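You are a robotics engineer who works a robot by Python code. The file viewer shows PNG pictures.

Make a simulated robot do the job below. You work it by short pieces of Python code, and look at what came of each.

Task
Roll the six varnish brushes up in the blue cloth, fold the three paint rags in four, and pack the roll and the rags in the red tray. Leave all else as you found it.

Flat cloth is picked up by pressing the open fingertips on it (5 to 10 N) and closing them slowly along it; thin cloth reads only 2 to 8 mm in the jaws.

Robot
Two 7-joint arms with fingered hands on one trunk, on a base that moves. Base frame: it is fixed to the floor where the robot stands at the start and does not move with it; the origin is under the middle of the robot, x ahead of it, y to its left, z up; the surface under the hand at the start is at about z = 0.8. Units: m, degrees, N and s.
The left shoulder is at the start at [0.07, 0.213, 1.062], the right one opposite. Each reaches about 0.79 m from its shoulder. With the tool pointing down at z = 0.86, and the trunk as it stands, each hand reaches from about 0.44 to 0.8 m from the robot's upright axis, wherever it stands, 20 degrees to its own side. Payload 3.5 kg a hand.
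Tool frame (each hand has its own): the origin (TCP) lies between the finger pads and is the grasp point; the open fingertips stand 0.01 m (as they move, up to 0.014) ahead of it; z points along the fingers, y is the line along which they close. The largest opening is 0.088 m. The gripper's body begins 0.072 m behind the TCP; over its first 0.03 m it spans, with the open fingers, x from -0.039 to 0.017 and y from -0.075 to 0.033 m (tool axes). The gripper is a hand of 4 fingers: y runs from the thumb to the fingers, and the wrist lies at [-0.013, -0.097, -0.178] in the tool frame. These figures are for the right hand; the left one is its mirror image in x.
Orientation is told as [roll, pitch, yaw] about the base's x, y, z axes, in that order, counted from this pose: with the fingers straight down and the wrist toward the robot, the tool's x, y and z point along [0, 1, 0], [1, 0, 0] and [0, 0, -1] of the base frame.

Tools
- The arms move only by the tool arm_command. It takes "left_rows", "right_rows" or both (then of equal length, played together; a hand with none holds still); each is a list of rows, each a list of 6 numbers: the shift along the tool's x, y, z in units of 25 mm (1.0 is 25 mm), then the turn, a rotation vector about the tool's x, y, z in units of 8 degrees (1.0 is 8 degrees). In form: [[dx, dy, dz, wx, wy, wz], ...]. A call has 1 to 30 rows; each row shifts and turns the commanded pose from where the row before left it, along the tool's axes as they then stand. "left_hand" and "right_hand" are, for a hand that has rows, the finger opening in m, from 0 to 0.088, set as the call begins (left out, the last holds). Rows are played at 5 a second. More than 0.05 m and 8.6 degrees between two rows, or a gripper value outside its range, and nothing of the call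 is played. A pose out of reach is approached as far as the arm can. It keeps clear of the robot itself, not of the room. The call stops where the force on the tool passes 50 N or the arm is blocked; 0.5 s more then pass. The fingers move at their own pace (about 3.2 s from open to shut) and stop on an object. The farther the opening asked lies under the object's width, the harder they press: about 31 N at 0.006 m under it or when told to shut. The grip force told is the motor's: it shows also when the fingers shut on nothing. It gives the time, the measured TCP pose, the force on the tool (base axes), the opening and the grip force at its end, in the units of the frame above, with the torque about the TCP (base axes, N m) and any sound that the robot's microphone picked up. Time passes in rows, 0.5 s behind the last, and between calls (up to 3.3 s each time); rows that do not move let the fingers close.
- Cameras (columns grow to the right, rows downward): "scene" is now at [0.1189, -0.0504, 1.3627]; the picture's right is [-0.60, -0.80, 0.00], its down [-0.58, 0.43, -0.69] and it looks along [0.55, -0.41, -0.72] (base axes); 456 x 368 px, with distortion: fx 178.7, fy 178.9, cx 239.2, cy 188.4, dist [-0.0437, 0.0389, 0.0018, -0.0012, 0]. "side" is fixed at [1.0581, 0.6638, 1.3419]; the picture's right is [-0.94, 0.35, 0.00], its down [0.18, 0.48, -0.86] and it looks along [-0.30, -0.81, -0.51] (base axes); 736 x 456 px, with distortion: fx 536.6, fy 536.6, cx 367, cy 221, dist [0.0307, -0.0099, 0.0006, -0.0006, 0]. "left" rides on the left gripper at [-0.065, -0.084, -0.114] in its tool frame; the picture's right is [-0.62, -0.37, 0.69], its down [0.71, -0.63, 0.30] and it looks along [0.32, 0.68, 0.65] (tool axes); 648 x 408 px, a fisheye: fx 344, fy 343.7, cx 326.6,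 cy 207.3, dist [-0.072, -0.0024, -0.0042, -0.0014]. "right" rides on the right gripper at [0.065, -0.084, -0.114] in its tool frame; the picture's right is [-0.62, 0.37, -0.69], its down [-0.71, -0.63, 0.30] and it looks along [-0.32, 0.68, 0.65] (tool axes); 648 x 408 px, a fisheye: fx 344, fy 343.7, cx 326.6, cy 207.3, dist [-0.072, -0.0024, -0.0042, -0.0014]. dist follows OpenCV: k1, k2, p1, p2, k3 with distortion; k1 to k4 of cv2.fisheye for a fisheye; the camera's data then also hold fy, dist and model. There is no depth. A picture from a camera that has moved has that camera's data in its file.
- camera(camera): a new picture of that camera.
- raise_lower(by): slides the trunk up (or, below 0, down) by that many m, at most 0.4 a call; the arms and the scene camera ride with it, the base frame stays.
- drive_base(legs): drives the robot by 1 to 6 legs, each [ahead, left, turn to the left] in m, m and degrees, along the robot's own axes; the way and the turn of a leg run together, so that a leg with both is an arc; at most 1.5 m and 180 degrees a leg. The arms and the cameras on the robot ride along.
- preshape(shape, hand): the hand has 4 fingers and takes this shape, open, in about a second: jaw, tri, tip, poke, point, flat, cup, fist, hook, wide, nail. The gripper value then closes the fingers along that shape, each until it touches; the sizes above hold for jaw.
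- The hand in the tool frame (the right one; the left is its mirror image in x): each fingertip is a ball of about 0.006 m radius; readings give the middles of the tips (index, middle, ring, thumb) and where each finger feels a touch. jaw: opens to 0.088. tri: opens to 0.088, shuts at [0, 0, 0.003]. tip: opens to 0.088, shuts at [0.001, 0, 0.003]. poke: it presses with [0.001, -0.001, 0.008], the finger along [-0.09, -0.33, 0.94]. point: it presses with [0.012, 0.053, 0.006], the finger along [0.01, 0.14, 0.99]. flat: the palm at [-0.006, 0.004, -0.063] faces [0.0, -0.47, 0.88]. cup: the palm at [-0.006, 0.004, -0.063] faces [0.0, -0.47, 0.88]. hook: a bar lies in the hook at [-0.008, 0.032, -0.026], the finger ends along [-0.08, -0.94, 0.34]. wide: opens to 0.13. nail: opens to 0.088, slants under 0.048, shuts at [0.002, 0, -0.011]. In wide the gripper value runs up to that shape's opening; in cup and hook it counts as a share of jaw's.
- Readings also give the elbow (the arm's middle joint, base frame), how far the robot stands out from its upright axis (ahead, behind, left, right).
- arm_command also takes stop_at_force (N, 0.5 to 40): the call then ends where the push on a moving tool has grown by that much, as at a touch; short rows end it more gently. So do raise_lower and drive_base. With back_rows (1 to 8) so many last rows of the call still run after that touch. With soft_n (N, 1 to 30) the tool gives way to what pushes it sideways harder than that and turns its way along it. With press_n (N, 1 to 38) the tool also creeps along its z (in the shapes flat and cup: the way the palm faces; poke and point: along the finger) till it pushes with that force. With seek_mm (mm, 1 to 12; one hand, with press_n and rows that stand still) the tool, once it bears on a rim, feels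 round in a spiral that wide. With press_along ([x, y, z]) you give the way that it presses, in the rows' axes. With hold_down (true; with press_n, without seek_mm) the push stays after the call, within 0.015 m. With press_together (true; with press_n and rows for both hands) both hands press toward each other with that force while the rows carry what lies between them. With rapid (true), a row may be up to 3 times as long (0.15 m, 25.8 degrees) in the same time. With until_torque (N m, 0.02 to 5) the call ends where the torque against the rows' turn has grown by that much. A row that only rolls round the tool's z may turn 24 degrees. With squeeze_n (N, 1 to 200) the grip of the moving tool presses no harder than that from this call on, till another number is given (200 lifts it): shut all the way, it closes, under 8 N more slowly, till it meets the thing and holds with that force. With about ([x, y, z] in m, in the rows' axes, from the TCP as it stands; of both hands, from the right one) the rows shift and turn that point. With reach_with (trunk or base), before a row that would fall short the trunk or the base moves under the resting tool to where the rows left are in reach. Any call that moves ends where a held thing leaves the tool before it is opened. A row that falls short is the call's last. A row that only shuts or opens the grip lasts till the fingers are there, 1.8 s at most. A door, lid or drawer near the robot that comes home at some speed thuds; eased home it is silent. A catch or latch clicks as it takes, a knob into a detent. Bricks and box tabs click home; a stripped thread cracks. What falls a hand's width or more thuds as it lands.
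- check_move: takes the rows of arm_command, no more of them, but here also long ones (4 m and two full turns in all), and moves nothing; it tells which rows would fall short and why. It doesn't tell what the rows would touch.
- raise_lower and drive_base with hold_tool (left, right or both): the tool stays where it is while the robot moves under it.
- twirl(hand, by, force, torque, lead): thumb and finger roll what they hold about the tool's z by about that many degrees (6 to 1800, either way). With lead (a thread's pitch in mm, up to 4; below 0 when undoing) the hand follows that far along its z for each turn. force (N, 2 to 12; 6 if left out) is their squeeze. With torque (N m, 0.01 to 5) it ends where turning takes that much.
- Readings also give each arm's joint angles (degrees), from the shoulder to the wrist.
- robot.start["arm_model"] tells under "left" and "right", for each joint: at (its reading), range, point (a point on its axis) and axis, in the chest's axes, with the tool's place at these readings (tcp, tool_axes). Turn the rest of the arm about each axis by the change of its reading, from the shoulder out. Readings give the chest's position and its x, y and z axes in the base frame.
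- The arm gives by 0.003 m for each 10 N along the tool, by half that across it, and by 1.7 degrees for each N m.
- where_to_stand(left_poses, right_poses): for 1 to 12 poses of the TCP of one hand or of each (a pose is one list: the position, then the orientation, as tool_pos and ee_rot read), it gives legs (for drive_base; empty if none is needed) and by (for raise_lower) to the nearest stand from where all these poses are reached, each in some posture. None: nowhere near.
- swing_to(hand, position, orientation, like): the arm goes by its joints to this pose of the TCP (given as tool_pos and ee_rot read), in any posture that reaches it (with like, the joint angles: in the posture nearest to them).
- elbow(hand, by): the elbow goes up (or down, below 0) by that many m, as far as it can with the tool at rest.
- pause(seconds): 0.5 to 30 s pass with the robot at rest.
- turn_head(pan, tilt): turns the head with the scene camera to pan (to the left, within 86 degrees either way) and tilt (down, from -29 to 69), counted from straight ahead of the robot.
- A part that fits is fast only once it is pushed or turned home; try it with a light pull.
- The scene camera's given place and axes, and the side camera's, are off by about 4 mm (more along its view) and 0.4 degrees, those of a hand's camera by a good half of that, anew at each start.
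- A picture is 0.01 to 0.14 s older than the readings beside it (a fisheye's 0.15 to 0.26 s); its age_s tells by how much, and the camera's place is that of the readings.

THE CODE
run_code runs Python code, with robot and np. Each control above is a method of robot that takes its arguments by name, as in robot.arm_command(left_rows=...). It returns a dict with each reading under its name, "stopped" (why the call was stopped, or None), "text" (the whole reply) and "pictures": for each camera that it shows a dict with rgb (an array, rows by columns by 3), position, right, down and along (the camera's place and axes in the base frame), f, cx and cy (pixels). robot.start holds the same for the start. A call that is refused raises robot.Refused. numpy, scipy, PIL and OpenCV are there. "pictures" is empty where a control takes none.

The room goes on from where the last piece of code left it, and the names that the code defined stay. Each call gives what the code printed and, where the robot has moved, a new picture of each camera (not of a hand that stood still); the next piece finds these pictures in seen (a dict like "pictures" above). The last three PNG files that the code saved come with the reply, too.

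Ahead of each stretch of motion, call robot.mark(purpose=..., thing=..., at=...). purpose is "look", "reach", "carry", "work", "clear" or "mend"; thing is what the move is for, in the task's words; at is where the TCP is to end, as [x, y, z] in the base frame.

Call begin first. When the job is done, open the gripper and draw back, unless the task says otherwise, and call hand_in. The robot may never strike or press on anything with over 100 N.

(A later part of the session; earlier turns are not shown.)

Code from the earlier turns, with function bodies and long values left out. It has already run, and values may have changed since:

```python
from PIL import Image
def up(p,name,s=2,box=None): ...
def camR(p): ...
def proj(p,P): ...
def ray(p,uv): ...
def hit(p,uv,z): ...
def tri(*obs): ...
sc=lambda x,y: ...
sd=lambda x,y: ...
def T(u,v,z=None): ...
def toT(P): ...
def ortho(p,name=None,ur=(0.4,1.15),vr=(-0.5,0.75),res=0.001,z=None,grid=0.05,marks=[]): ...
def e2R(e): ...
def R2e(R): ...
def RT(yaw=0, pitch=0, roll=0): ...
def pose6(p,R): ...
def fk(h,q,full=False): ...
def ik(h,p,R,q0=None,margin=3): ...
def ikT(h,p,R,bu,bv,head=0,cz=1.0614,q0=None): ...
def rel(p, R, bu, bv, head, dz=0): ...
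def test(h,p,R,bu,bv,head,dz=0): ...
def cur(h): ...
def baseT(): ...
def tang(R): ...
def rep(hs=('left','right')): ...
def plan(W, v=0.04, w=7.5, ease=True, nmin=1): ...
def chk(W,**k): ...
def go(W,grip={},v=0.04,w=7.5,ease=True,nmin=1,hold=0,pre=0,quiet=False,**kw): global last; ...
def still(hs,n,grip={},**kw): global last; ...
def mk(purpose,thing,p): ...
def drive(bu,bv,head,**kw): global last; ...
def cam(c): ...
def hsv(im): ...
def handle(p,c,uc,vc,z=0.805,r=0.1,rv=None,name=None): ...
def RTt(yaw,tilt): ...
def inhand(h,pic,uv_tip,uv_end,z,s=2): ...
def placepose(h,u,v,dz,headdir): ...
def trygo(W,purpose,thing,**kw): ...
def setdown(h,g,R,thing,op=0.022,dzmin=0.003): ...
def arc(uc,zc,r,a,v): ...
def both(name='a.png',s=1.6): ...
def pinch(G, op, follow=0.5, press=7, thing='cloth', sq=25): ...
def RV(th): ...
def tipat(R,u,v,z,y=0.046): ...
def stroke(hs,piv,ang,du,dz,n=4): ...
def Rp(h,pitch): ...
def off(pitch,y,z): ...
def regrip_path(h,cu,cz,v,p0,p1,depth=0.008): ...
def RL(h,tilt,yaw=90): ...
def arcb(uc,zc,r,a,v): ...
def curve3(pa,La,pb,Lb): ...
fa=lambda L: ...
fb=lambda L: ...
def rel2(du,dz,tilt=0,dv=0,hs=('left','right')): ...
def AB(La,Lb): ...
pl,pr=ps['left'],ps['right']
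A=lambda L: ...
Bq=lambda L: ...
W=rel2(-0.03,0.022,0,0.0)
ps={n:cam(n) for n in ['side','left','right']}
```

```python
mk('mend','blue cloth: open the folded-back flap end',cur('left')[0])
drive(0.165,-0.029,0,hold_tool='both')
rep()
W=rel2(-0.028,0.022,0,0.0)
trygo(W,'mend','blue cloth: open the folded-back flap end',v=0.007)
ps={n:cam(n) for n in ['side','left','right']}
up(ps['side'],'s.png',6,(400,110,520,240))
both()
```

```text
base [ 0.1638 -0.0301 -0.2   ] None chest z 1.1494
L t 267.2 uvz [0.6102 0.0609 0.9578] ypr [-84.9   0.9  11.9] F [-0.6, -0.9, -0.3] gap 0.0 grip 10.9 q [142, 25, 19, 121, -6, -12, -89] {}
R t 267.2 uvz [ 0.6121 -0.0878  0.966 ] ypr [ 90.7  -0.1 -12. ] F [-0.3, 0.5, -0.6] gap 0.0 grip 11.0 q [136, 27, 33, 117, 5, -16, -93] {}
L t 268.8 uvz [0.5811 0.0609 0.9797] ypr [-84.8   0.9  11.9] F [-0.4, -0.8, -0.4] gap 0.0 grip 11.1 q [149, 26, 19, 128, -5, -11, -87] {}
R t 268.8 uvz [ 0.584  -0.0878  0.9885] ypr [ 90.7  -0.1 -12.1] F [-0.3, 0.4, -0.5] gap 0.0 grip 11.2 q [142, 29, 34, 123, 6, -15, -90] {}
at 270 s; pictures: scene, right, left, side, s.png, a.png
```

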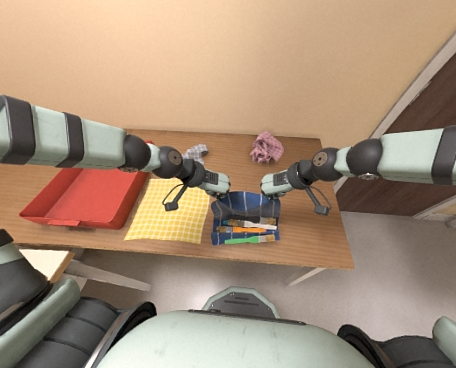

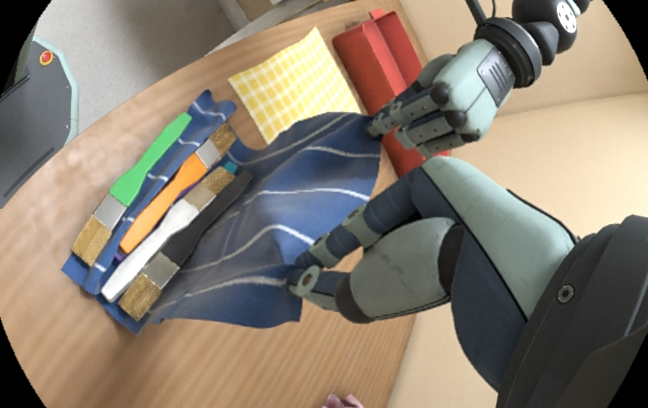

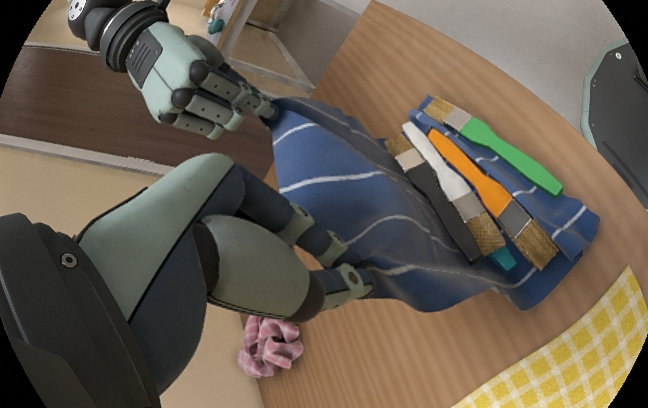

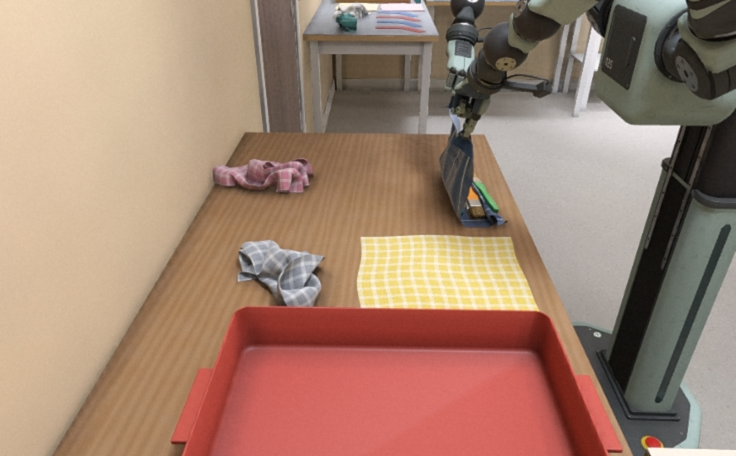

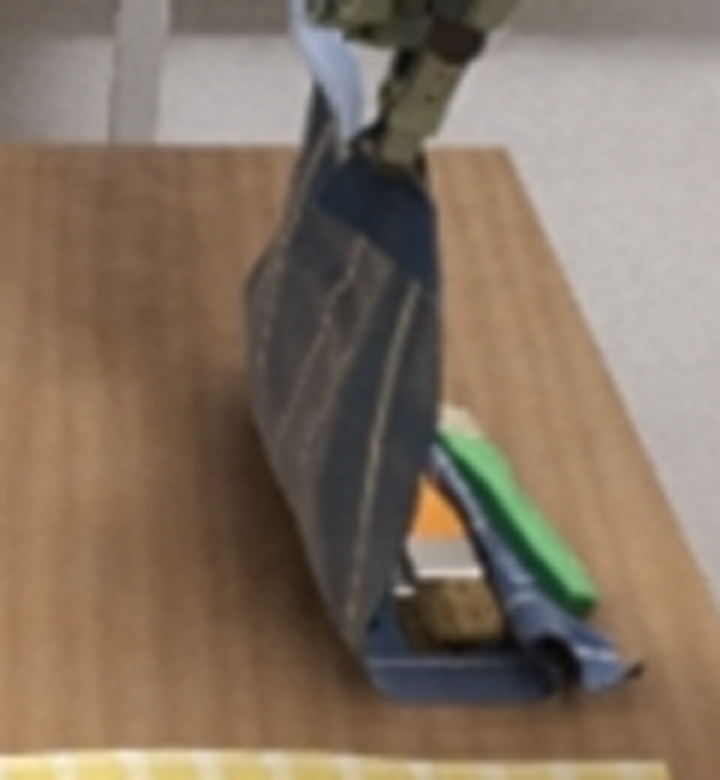

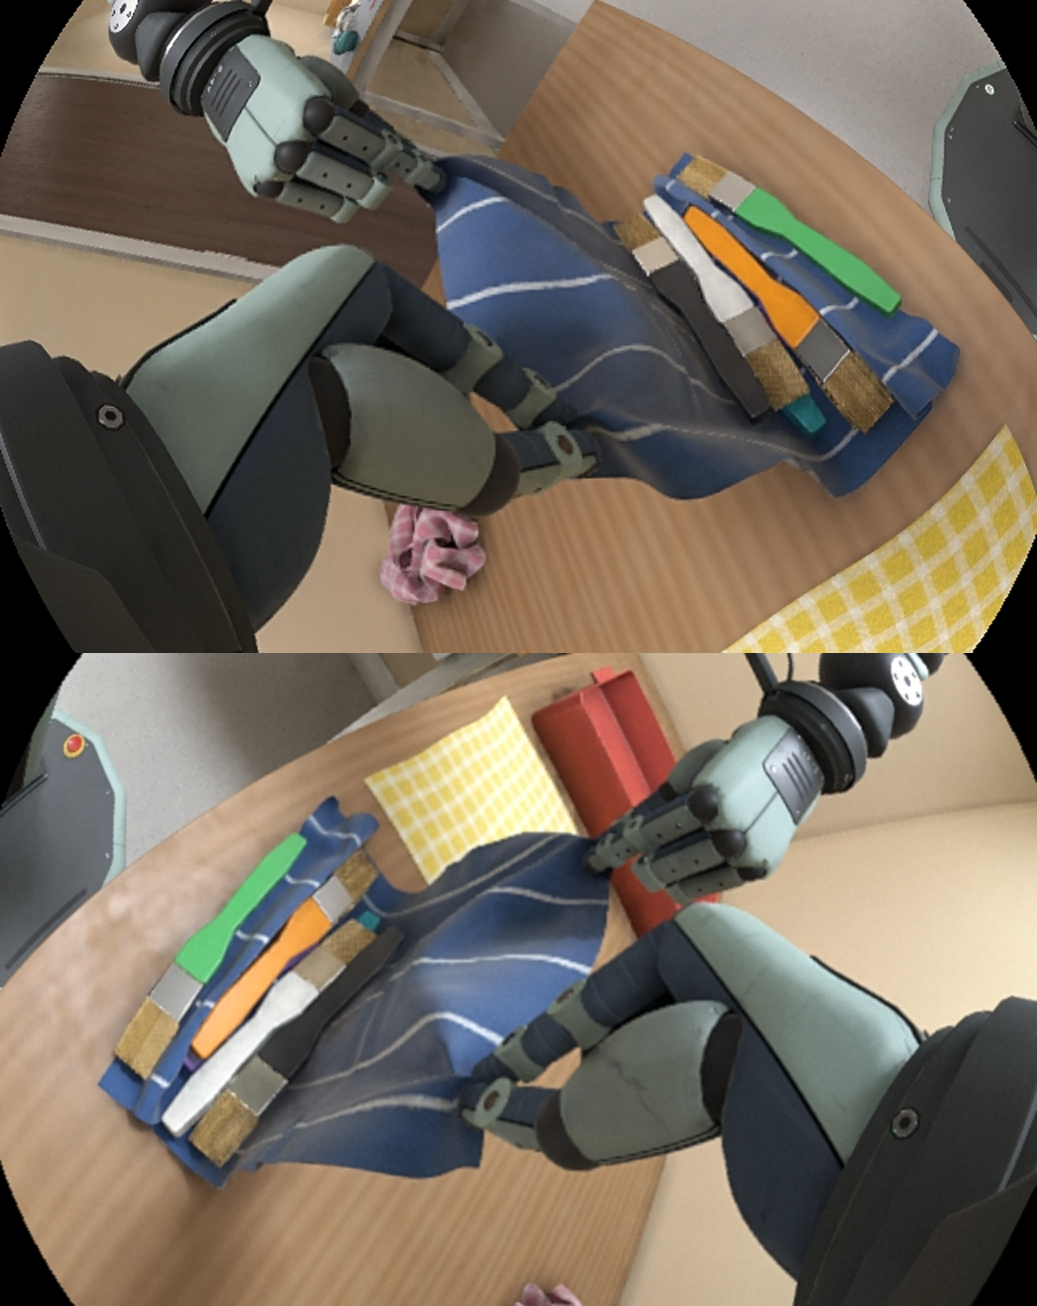

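```python
vL,vR=0.061,-0.088
def two(pts,vL=vL,vR=vR,dzR=0.0):
    return {'left':[(T(u,vL,z),RL('left',t,85)) for u,z,t in pts],'right':[(T(u,vR,z+dzR),RL('right',t,90)) for u,z,t in pts]}
W=two([(0.625,0.955,-8),(0.665,0.905,-3)],dzR=0.005)
if trygo(W,'mend','blue cloth: lay it flat again',v=0.014):
    drive(0.255,-0.029,0,stop_at_force=10)
    rep()
    W=two([(0.80,0.855,5),(0.825,0.825,10)],dzR=0.002)
    trygo(W,'mend','blue cloth: lay it flat again',v=0.010)
ps={n:cam(n) for n in ['scene','side','left','right']}
up(ps['side'],'s.png',4,(330,110,520,250))
both()
```

```text
L t 272.0 uvz [0.6653 0.0609 0.9049] ypr [-85.2   0.3   3.2] F [-0.8, -0.9, -0.2] gap 0.0 grip 10.6 q [126, 20, 21, 99, -10, -25, -86] {}
R t 272.0 uvz [ 0.6645 -0.0878  0.9092] ypr [90.   0.1 -3. ] F [-0.5, 0.3, 0.0] gap 0.0 grip 11.2 q [121, 20, 33, 95, 1, -29, -91] {}
base [ 0.2525 -0.0263 -0.4   ] None chest z 1.1495
L t 274.3 uvz [0.7552 0.0612 0.9052] ypr [-85.2   0.3   3.1] F [-0.7, -0.7, -0.6] gap 0.0 grip 11.6 q [126, 20, 21, 99, -10, -26, -86] {}
R t 274.3 uvz [ 0.7548 -0.0873  0.909 ] ypr [90.   0.1 -3. ] F [-0.3, 0.4, -0.3] gap 0.0 grip 11.5 q [121, 20, 33, 95, 1, -29, -91] {}
L t 277.3 uvz [0.8252 0.0606 0.825 ] ypr [-85.   -0.6  -9.8] F [-0.4, -0.7, -0.3] gap 0.0 grip 10.9 q [97, 12, 28, 53, -12, -54, -78] {}
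R t 277.3 uvz [ 0.8249 -0.0876  0.8269] ypr [90.2  0.2  9.8] F [-0.8, 0.9, 0.2] gap 0.0 grip 11.5 q [93, 8, 36, 46, -2, -59, -88] {}
at 278 s; pictures: scene, right, left, side, s.png, a.png
```

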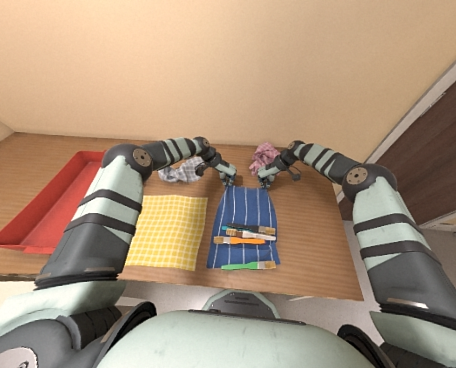

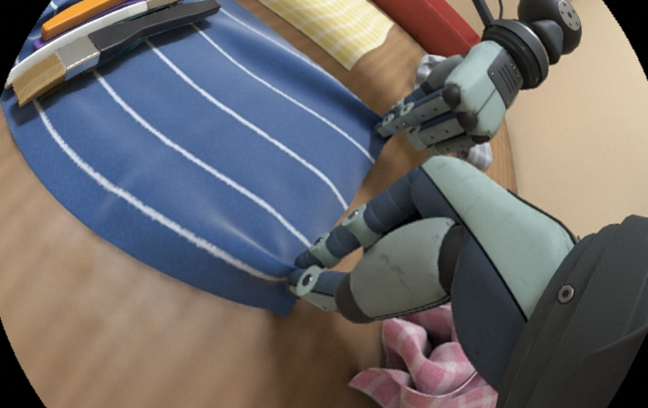

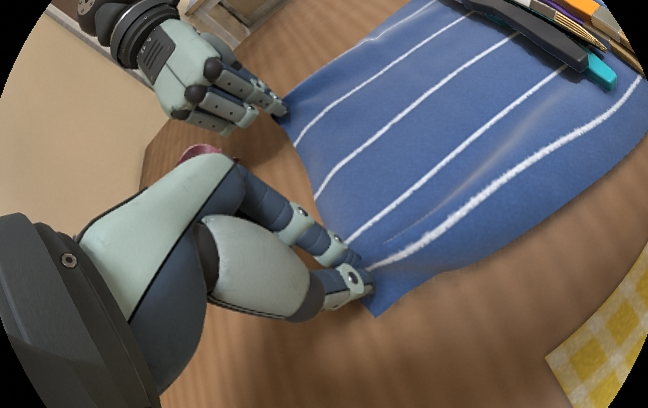

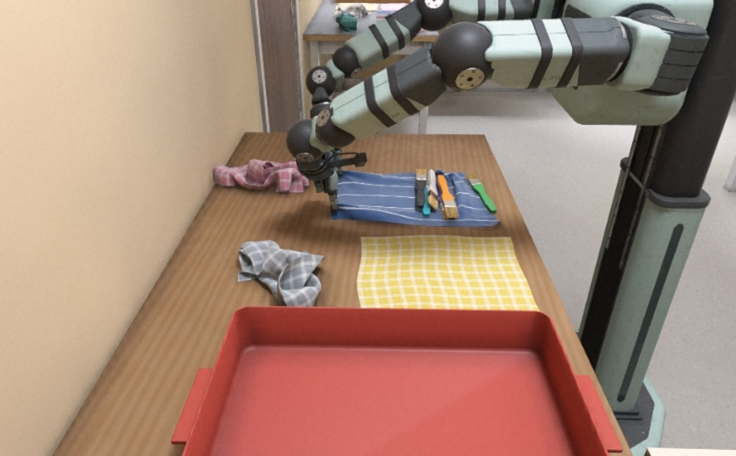

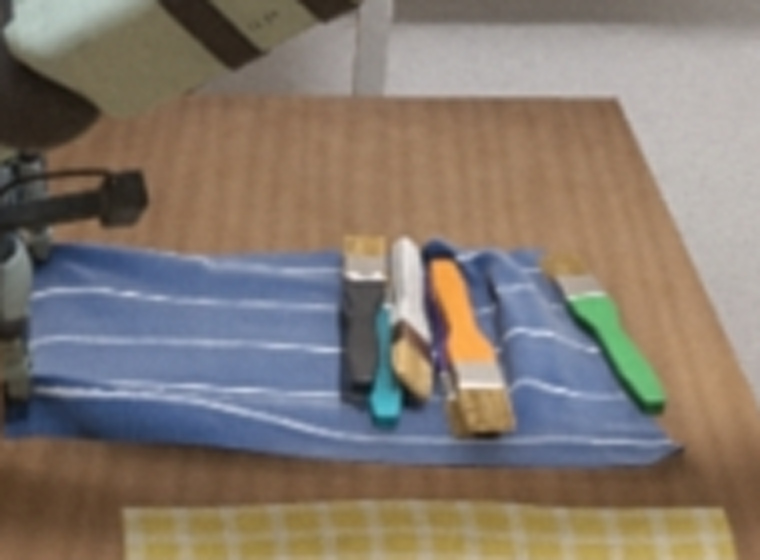

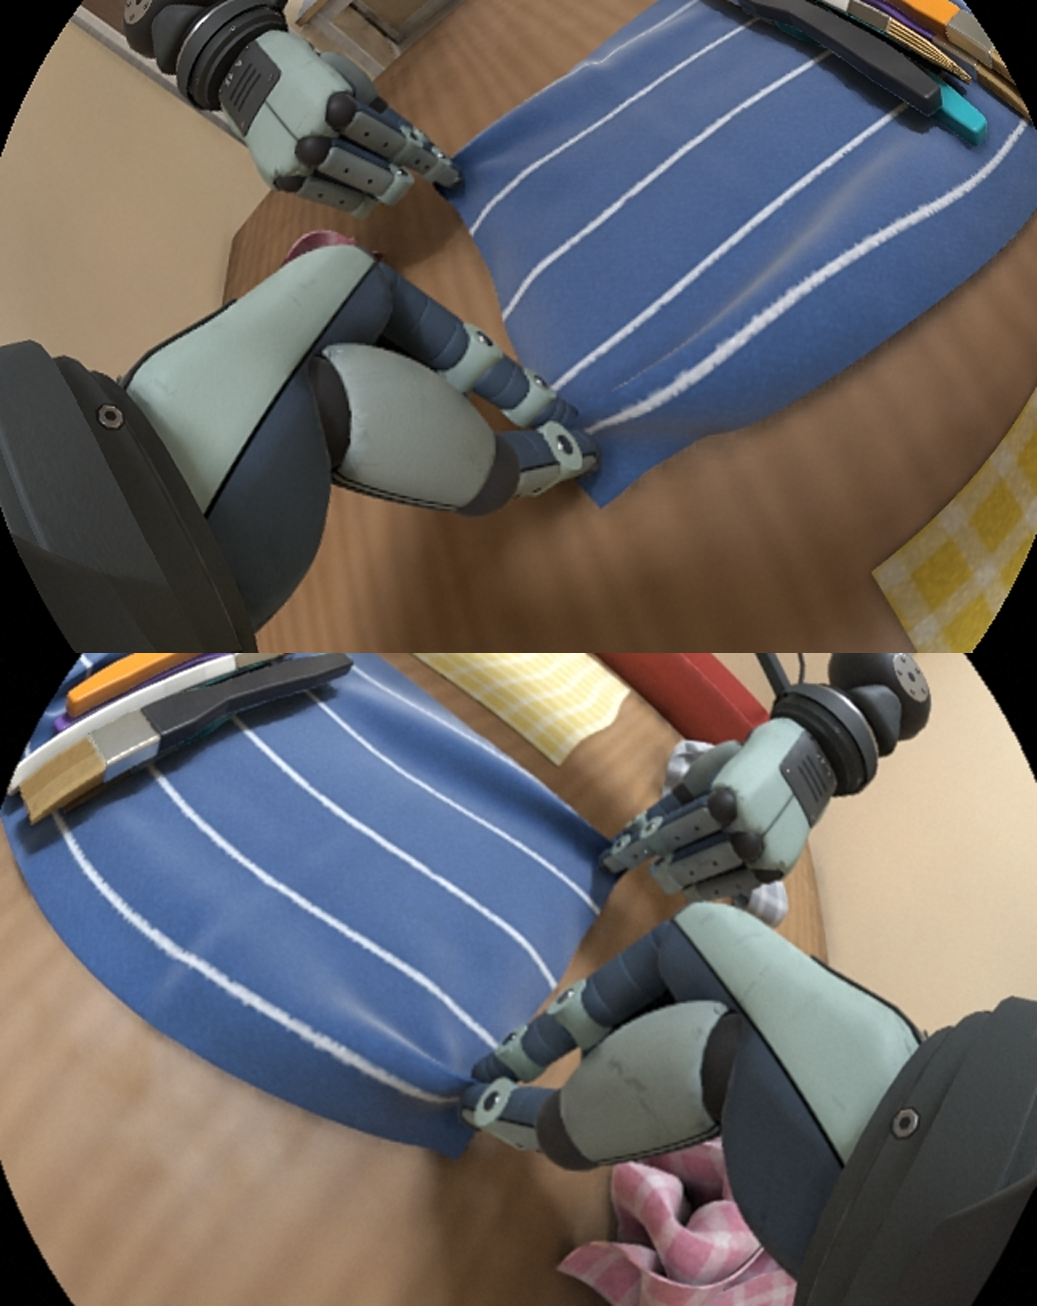

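```python
W={'left':[(T(0.838,0.063,0.8125),RL('left',3,85))],'right':[(T(0.846,-0.090,0.8135),RL('right',3,90))]}
trygo(W,'mend','blue cloth: lay it flat again',v=0.007)
ps={n:cam(n) for n in ['scene','side','left','right']}
a=ortho(ps['scene'],None,ur=(0.44,0.9),vr=(-0.22,0.18),res=0.0006,z=0.803)
b=ortho(ps['side'],None,ur=(0.44,0.9),vr=(-0.22,0.18),res=0.0006,z=0.803)
Image.fromarray(np.hstack([a,b])).save('o.png')
up(ps['side'],'s.png',5,(320,140,520,250))
```

```text
L t 278.9 uvz [0.8379 0.063  0.8124] ypr [-85.   -0.6  -3. ] F [-0.8, -0.5, -0.5] gap 0.0 grip 11.7 q [97, 12, 26, 56, -13, -46, -82] {}
R t 278.9 uvz [ 0.8459 -0.0905  0.8134] ypr [89.8 -0.1  3.4] F [-0.7, 1.1, 0.5] gap 0.0 grip 11.7 q [92, 7, 34, 44, -4, -54, -90] {}
at 279 s; pictures: scene, right, left, side, o.png, s.png
```

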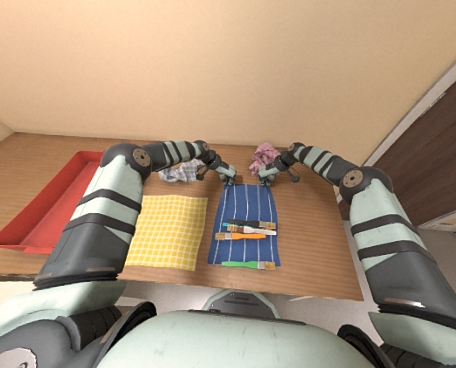

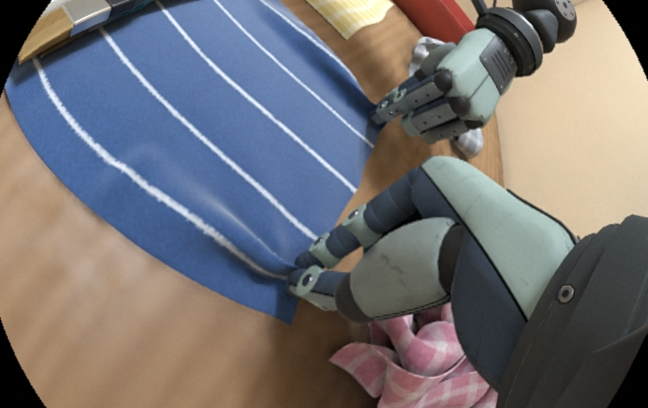

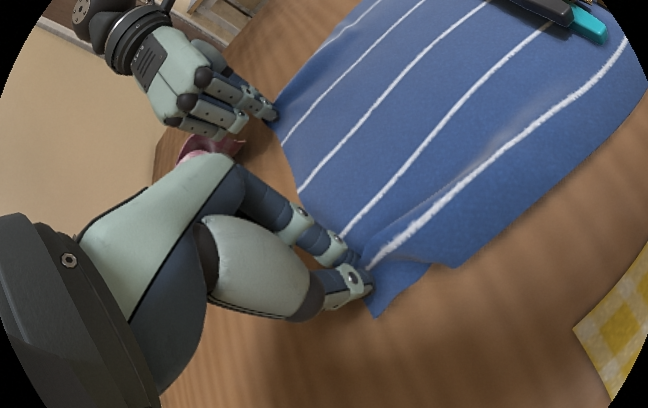

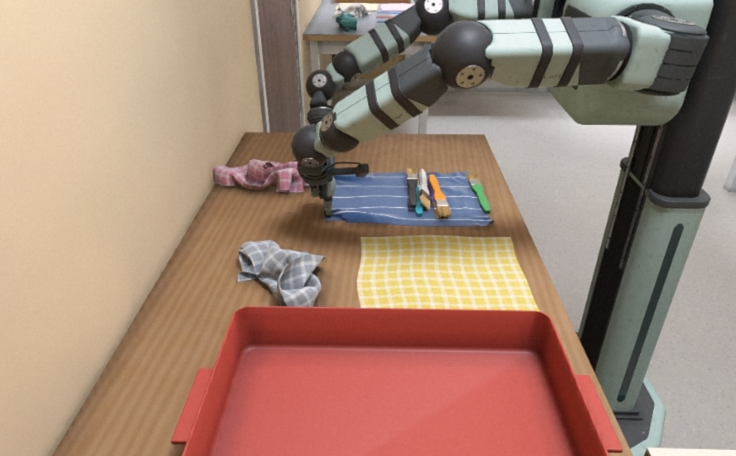

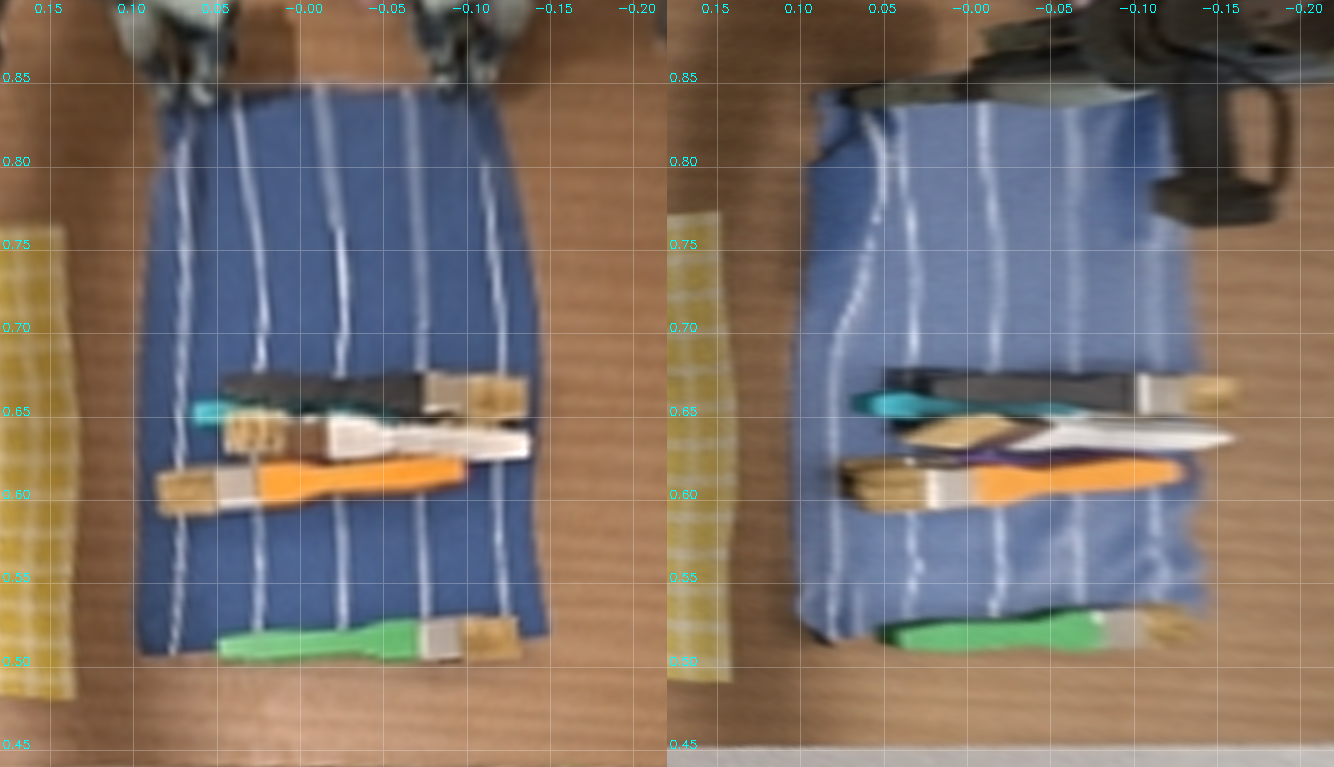

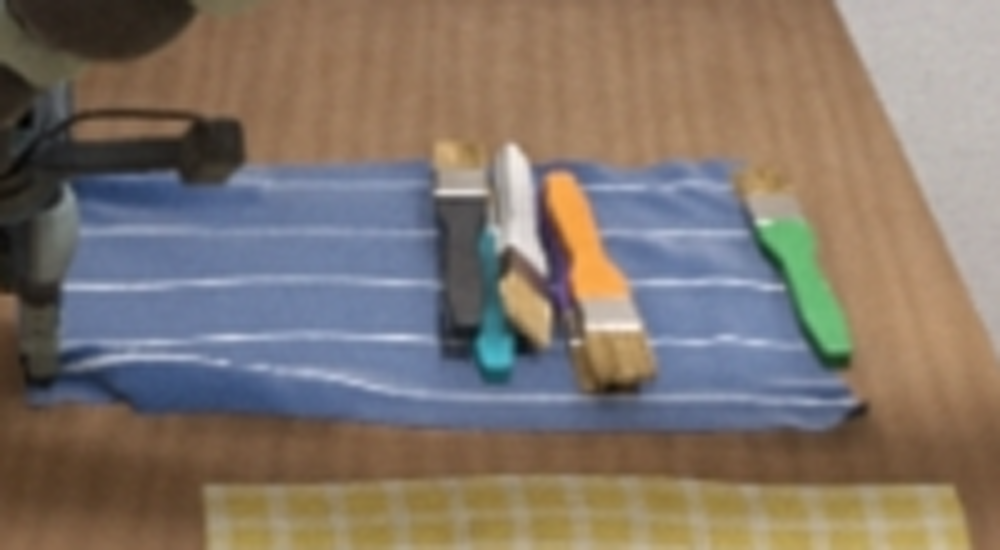

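```python
W={'left':[(T(0.838,0.063,0.816),RL('left',3,85)),(T(0.825,0.09,0.86),RL('left',0,88))],'right':[(T(0.846,-0.090,0.817),RL('right',3,90)),(T(0.83,-0.12,0.86),RL('right',0,90))]}
mk('clear','blue cloth',W['left'][-1][0])
go(W,grip={'left':0.04,'right':0.04},pre=5,v=[0.002,0.016])
mk('reach','varnish brushes: even their ends',T(0.64,-0.19,0.84))
last=robot.preshape(shape='jaw',hand='right');last=robot.preshape(shape='jaw',hand='left')
drive(0.17,-0.029,0)
W={'left':[(T(0.60,0.145,0.85),RL('left',0,90))],'right':[(T(0.642,-0.195,0.85),RL('right',0,90))]}
trygo(W,'reach','varnish brushes: even their ends',grip={'left':0.06,'right':0.06},v=0.025)
for h in ('left','right'): print(h,[np.round(toT(np.array(x)),4) for x in last[h+'_fingertips']] if not isinstance(last[h+'_fingertips'],str) else last[h+'_fingertips'])
ps={n:cam(n) for n in ['scene','side','left','right']}
both()
```

```text
L t 282.4 uvz [0.8246 0.0902 0.8605] ypr [-87.9  -0.1  -0.2] F [-0.2, -0.6, -0.7] gap 0.04 grip 0.0 q [108, 17, 22, 69, -15, -44, -85] {}
R t 282.4 uvz [ 0.8298 -0.1204  0.8607] ypr [89.8  0.1 -0.1] F [-0.1, 0.5, 0.0] gap 0.0398 grip 0.0 q [105, 15, 31, 65, -5, -46, -92] {}
base [ 0.1694 -0.0352 -0.4   ] None chest z 1.1494
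L t 288.2 uvz [0.5995 0.1448 0.8508] ypr [-89.7  -0.   -0.1] F [-0.1, -0.8, -0.6] gap 0.0598 grip 0.0 q [126, 27, 4, 108, -18, -26, -101] {}
R t 288.2 uvz [ 0.6413 -0.1953  0.8506] ypr [89.8  0.1 -0.1] F [-0.3, 0.7, 0.1] gap 0.058 grip 0.0 q [119, 29, 18, 98, -7, -32, -102] {}
left [array([-0.0178,  0.0317,  0.0029]), array([-0.0047,  0.0371,  0.0034]), array([ 0.0076,  0.0421, -0.0004]), array([ 0.014 , -0.0341,  0.0022])]
right [array([-0.0089,  0.0352,  0.0028]), array([-0.0222,  0.0303,  0.003 ]), array([-0.0347,  0.0256,  0.0003]), array([ 0.0134, -0.0332,  0.002 ])]
at 288 s; pictures: scene, right, left, side, a.png
```

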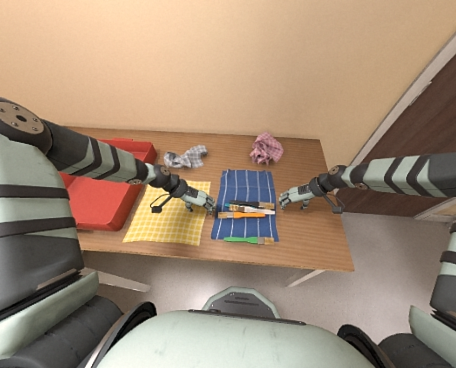

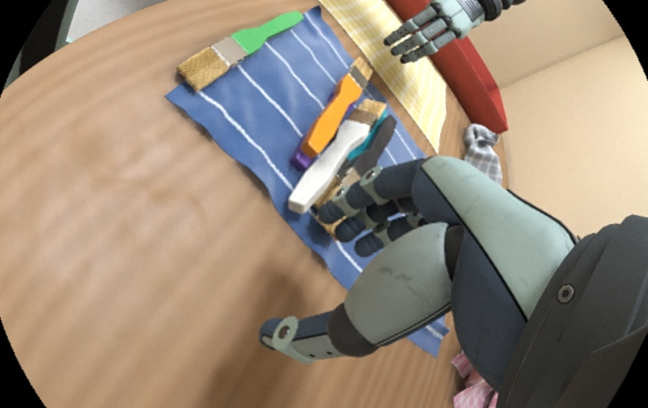

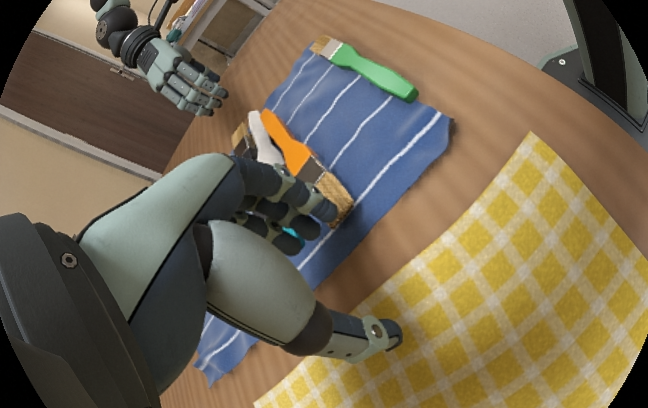

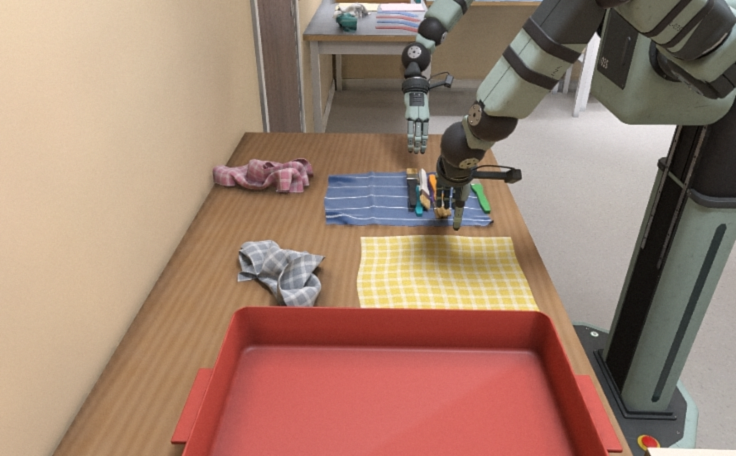

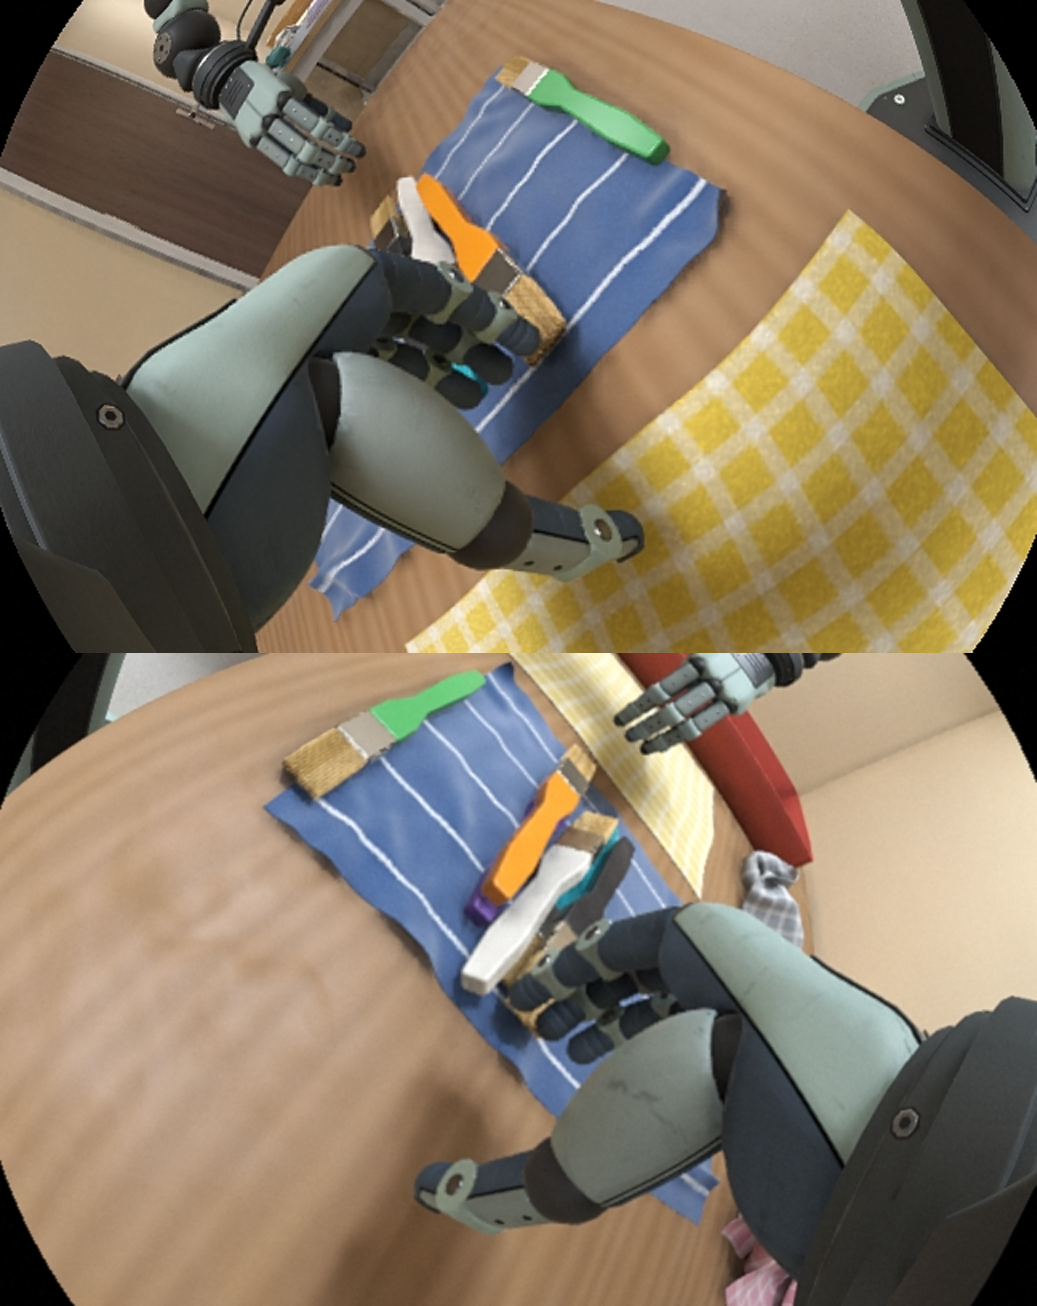

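```python
pl,pr=ps['left'],ps['right']
def t2(a,b):
    r=tri((pl,(a[0]/1.6,a[1]/1.6)),(pr,(b[0]/1.6,(b[1]-653)/1.6)));return np.round(toT(r[0]),4),np.round(r[1],4)
for n,a,b in [('white h',(405,179),(476,979)),('orange h',(424,177),(497,893)),('orange b',(548,340),(582,752)),('green h',(660,146),(478,675)),('green b',(510,58),(300,775)),('green ferr',(540,84),(383,722)),('black b',(381,203),(520,1012))]:
    print(n,t2(a,b))
print('NR',toT(hit(pr,(265/1.6,(806-653)/1.6),0.80)),'NL',toT(hit(pl,(724/1.6,190/1.6),0.803)))
a=ortho(pl,None,ur=(0.46,0.72),vr=(-0.2,0.14),res=0.0005,z=0.82,grid=0.02)
b=ortho(pr,None,ur=(0.46,0.72),vr=(-0.2,0.14),res=0.0005,z=0.82,grid=0.02)
Image.fromarray(np.hstack([a,b])).save('o.png')
up(pr,'r.png',4,(230,40,430,270))
```

```text
white h (array([ 0.634 , -0.1339,  0.8086]), array([0.001, 0.001]))
orange h (array([ 0.6168, -0.0962,  0.8145]), array([0.0015, 0.0015]))
orange b (array([0.6022, 0.0834, 0.8116]), array([0.0003, 0.0003]))
green h (array([0.5137, 0.0502, 0.8044]), array([0.0015, 0.0015]))
green b (array([ 0.5199, -0.1274,  0.8041]), array([0.0037, 0.0037]))
green ferr (array([ 0.5206, -0.066 ,  0.8061]), array([0.0002, 0.0002]))
black b (array([ 0.6574, -0.1321,  0.8136]), array([0.0001, 0.0001]))
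NR [ 0.526  -0.1486  0.8   ] NL [0.5109 0.0919 0.803 ]
at 288 s; pictures: o.png, r.png
```

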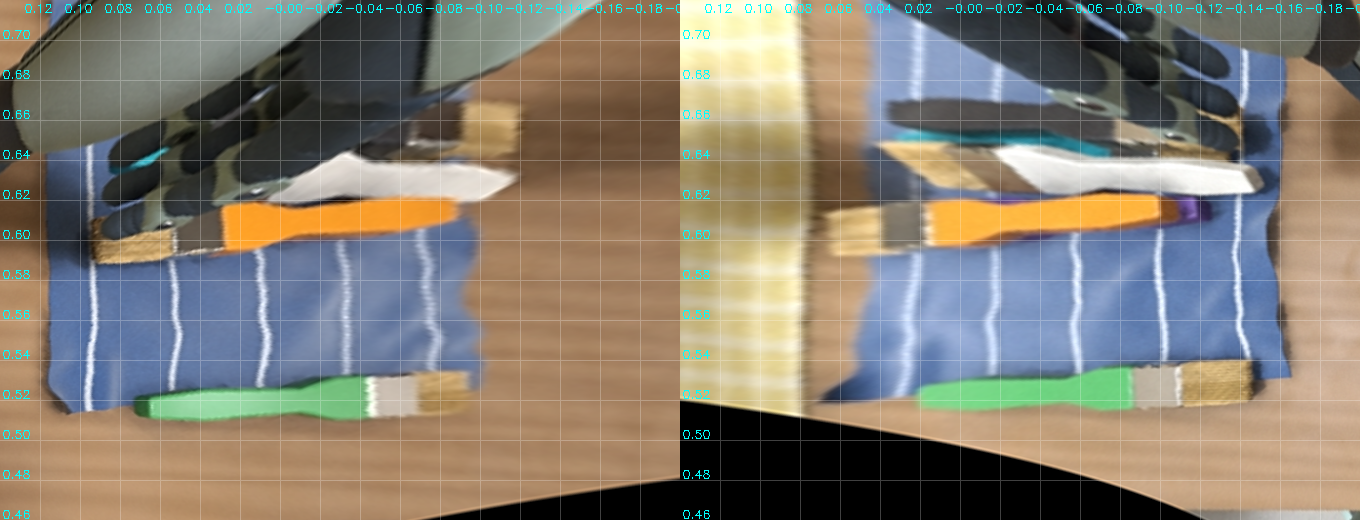

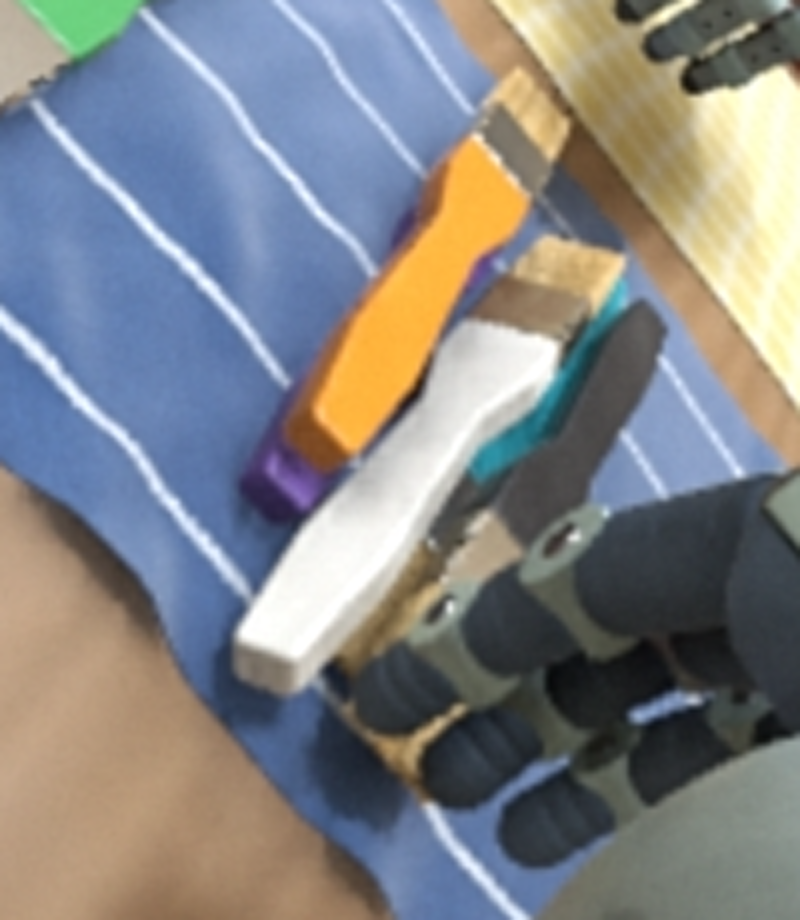

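```python
RLl,RLr=RL('left',0,90),RL('right',0,90)
W={'left':[(T(0.597,0.139,0.815),RLl),(T(0.597,0.133,0.8135),RLl),(T(0.597,0.112,0.8135),RLl)],'right':[(T(0.640,-0.189,0.815),RLr),(T(0.640,-0.183,0.813),RLr),(T(0.640,-0.156,0.813),RLr)]}
trygo(W,'work','varnish brushes: even their ends',v=[0.014,0.006,0.006])
ps={n:cam(n) for n in ['scene','side','left','right']}
both()
```

```text
L t 290.4 uvz [0.5968 0.1121 0.8135] ypr [-90.2  -0.1   0.2] F [0.1, -0.6, -0.3] gap 0.0596 grip 0.1 q [118, 24, 10, 107, -17, -19, -101] {}
R t 290.4 uvz [ 0.6397 -0.1557  0.8126] ypr [89.9  0.1 -0. ] F [-0.5, 0.3, 0.4] gap 0.058 grip 0.1 q [112, 25, 22, 96, -7, -26, -100] {'right_touch': [None, [-0.0106, 0.0503, -0.0029], None, None]}
at 291 s; pictures: scene, right, left, side, a.png
```

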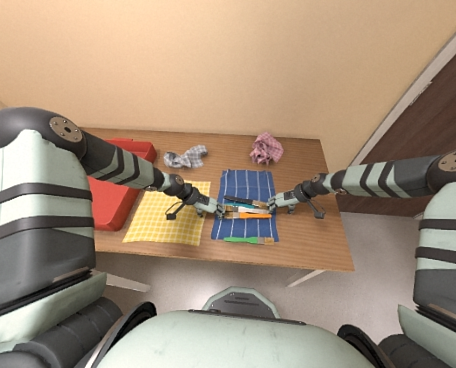

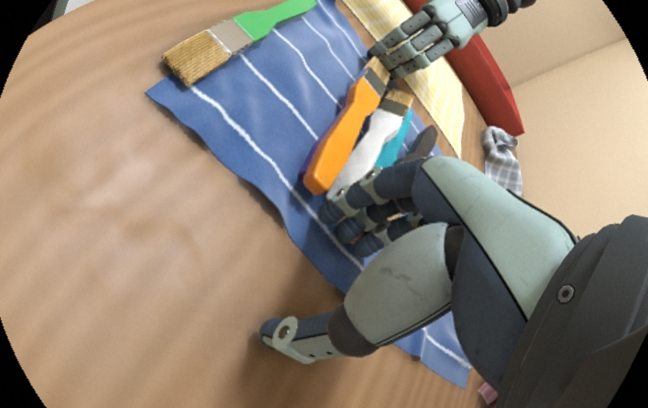

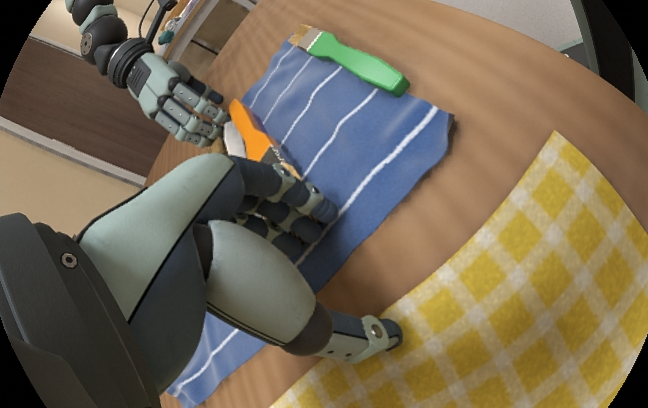

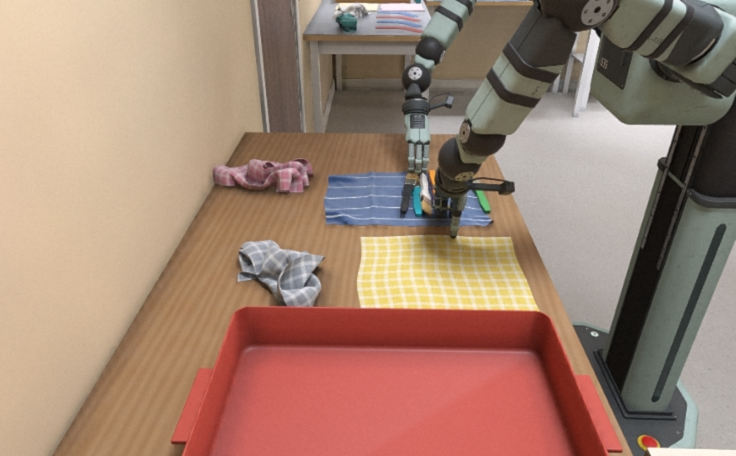

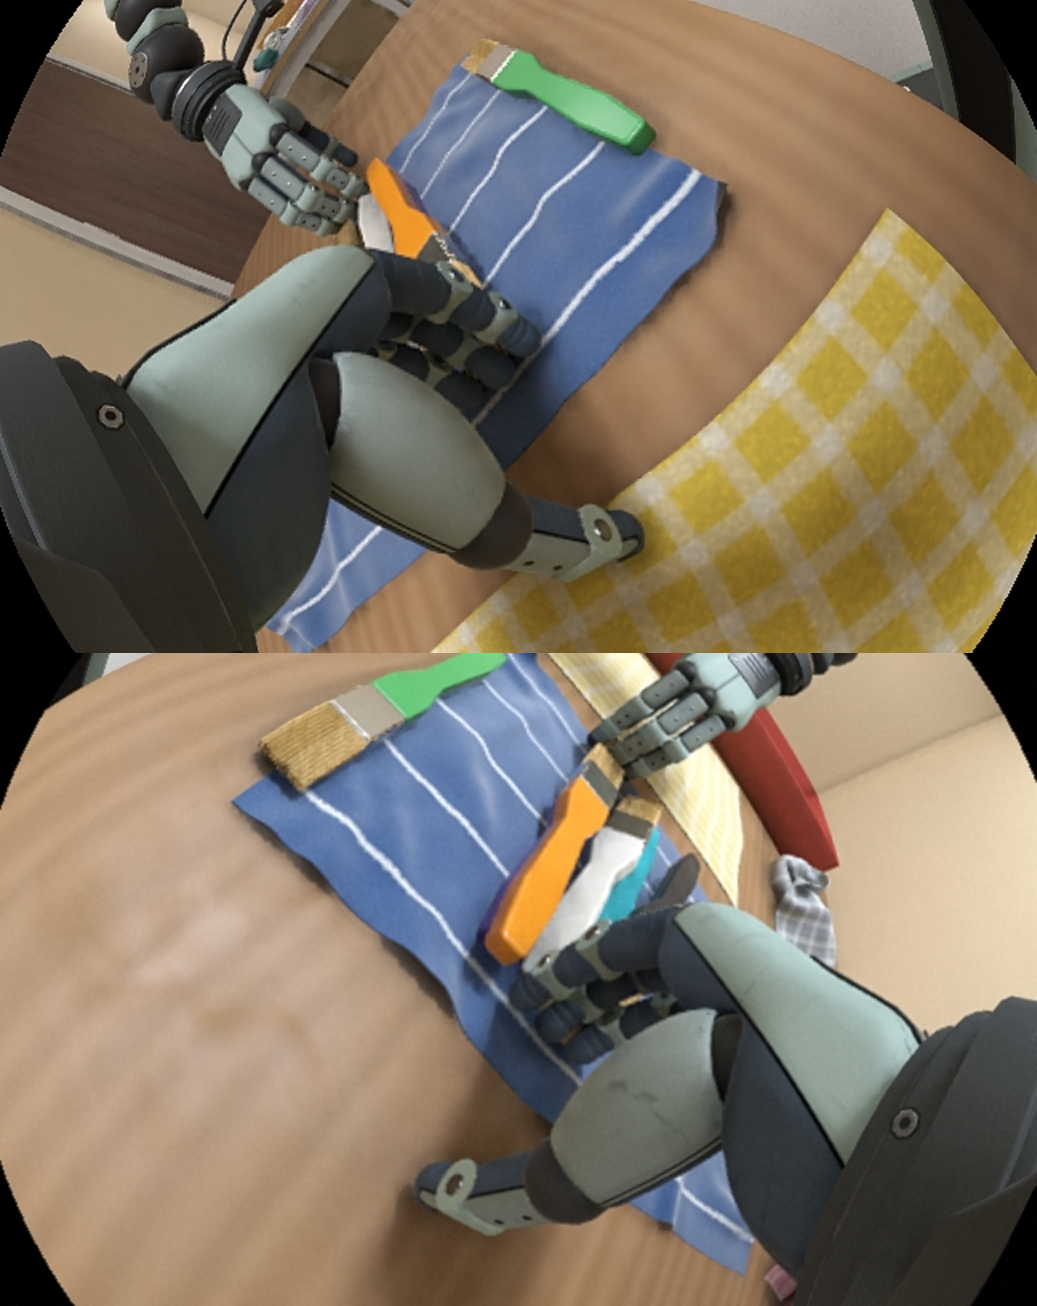

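```python
W={'left':[(T(0.60,0.122,0.83),RLl),(T(0.63,0.12,0.875),RT(-50)),(T(0.67,0.07,0.885),RT(-8))],
   'right':[(T(0.636,-0.166,0.83),RLr),(T(0.59,-0.17,0.87),RT(50)),(T(0.525,-0.12,0.875),RT(6))]}
trygo(W,'reach','varnish brushes (black, green)',grip={'left':0.04,'right':0.045},v=0.025)
ps={n:cam(n) for n in ['scene','side','left','right']}
both()
a=ortho(ps['scene'],None,ur=(0.46,0.72),vr=(-0.2,0.14),res=0.0005,z=0.81,grid=0.02)
b=ortho(ps['left'],None,ur=(0.46,0.72),vr=(-0.2,0.14),res=0.0005,z=0.81,grid=0.02)
Image.fromarray(np.hstack([a,b])).save('o.png')
```

```text
L t 293.9 uvz [0.6695 0.07   0.8851] ypr [-8.   0.1 -0.2] F [-0.8, -0.5, -0.6] gap 0.0402 grip 0.1 q [130, 7, 27, 118, 25, 22, -2] {}
R t 293.9 uvz [ 0.5269 -0.1192  0.8744] ypr [ 6.1 -0.4 -0.3] F [-0.4, 0.7, -0.5] gap 0.0448 grip 0.1 q [126, -1, 44, 144, 56, 38, 38] {}
at 294 s; pictures: scene, right, left, side, a.png, o.png
```

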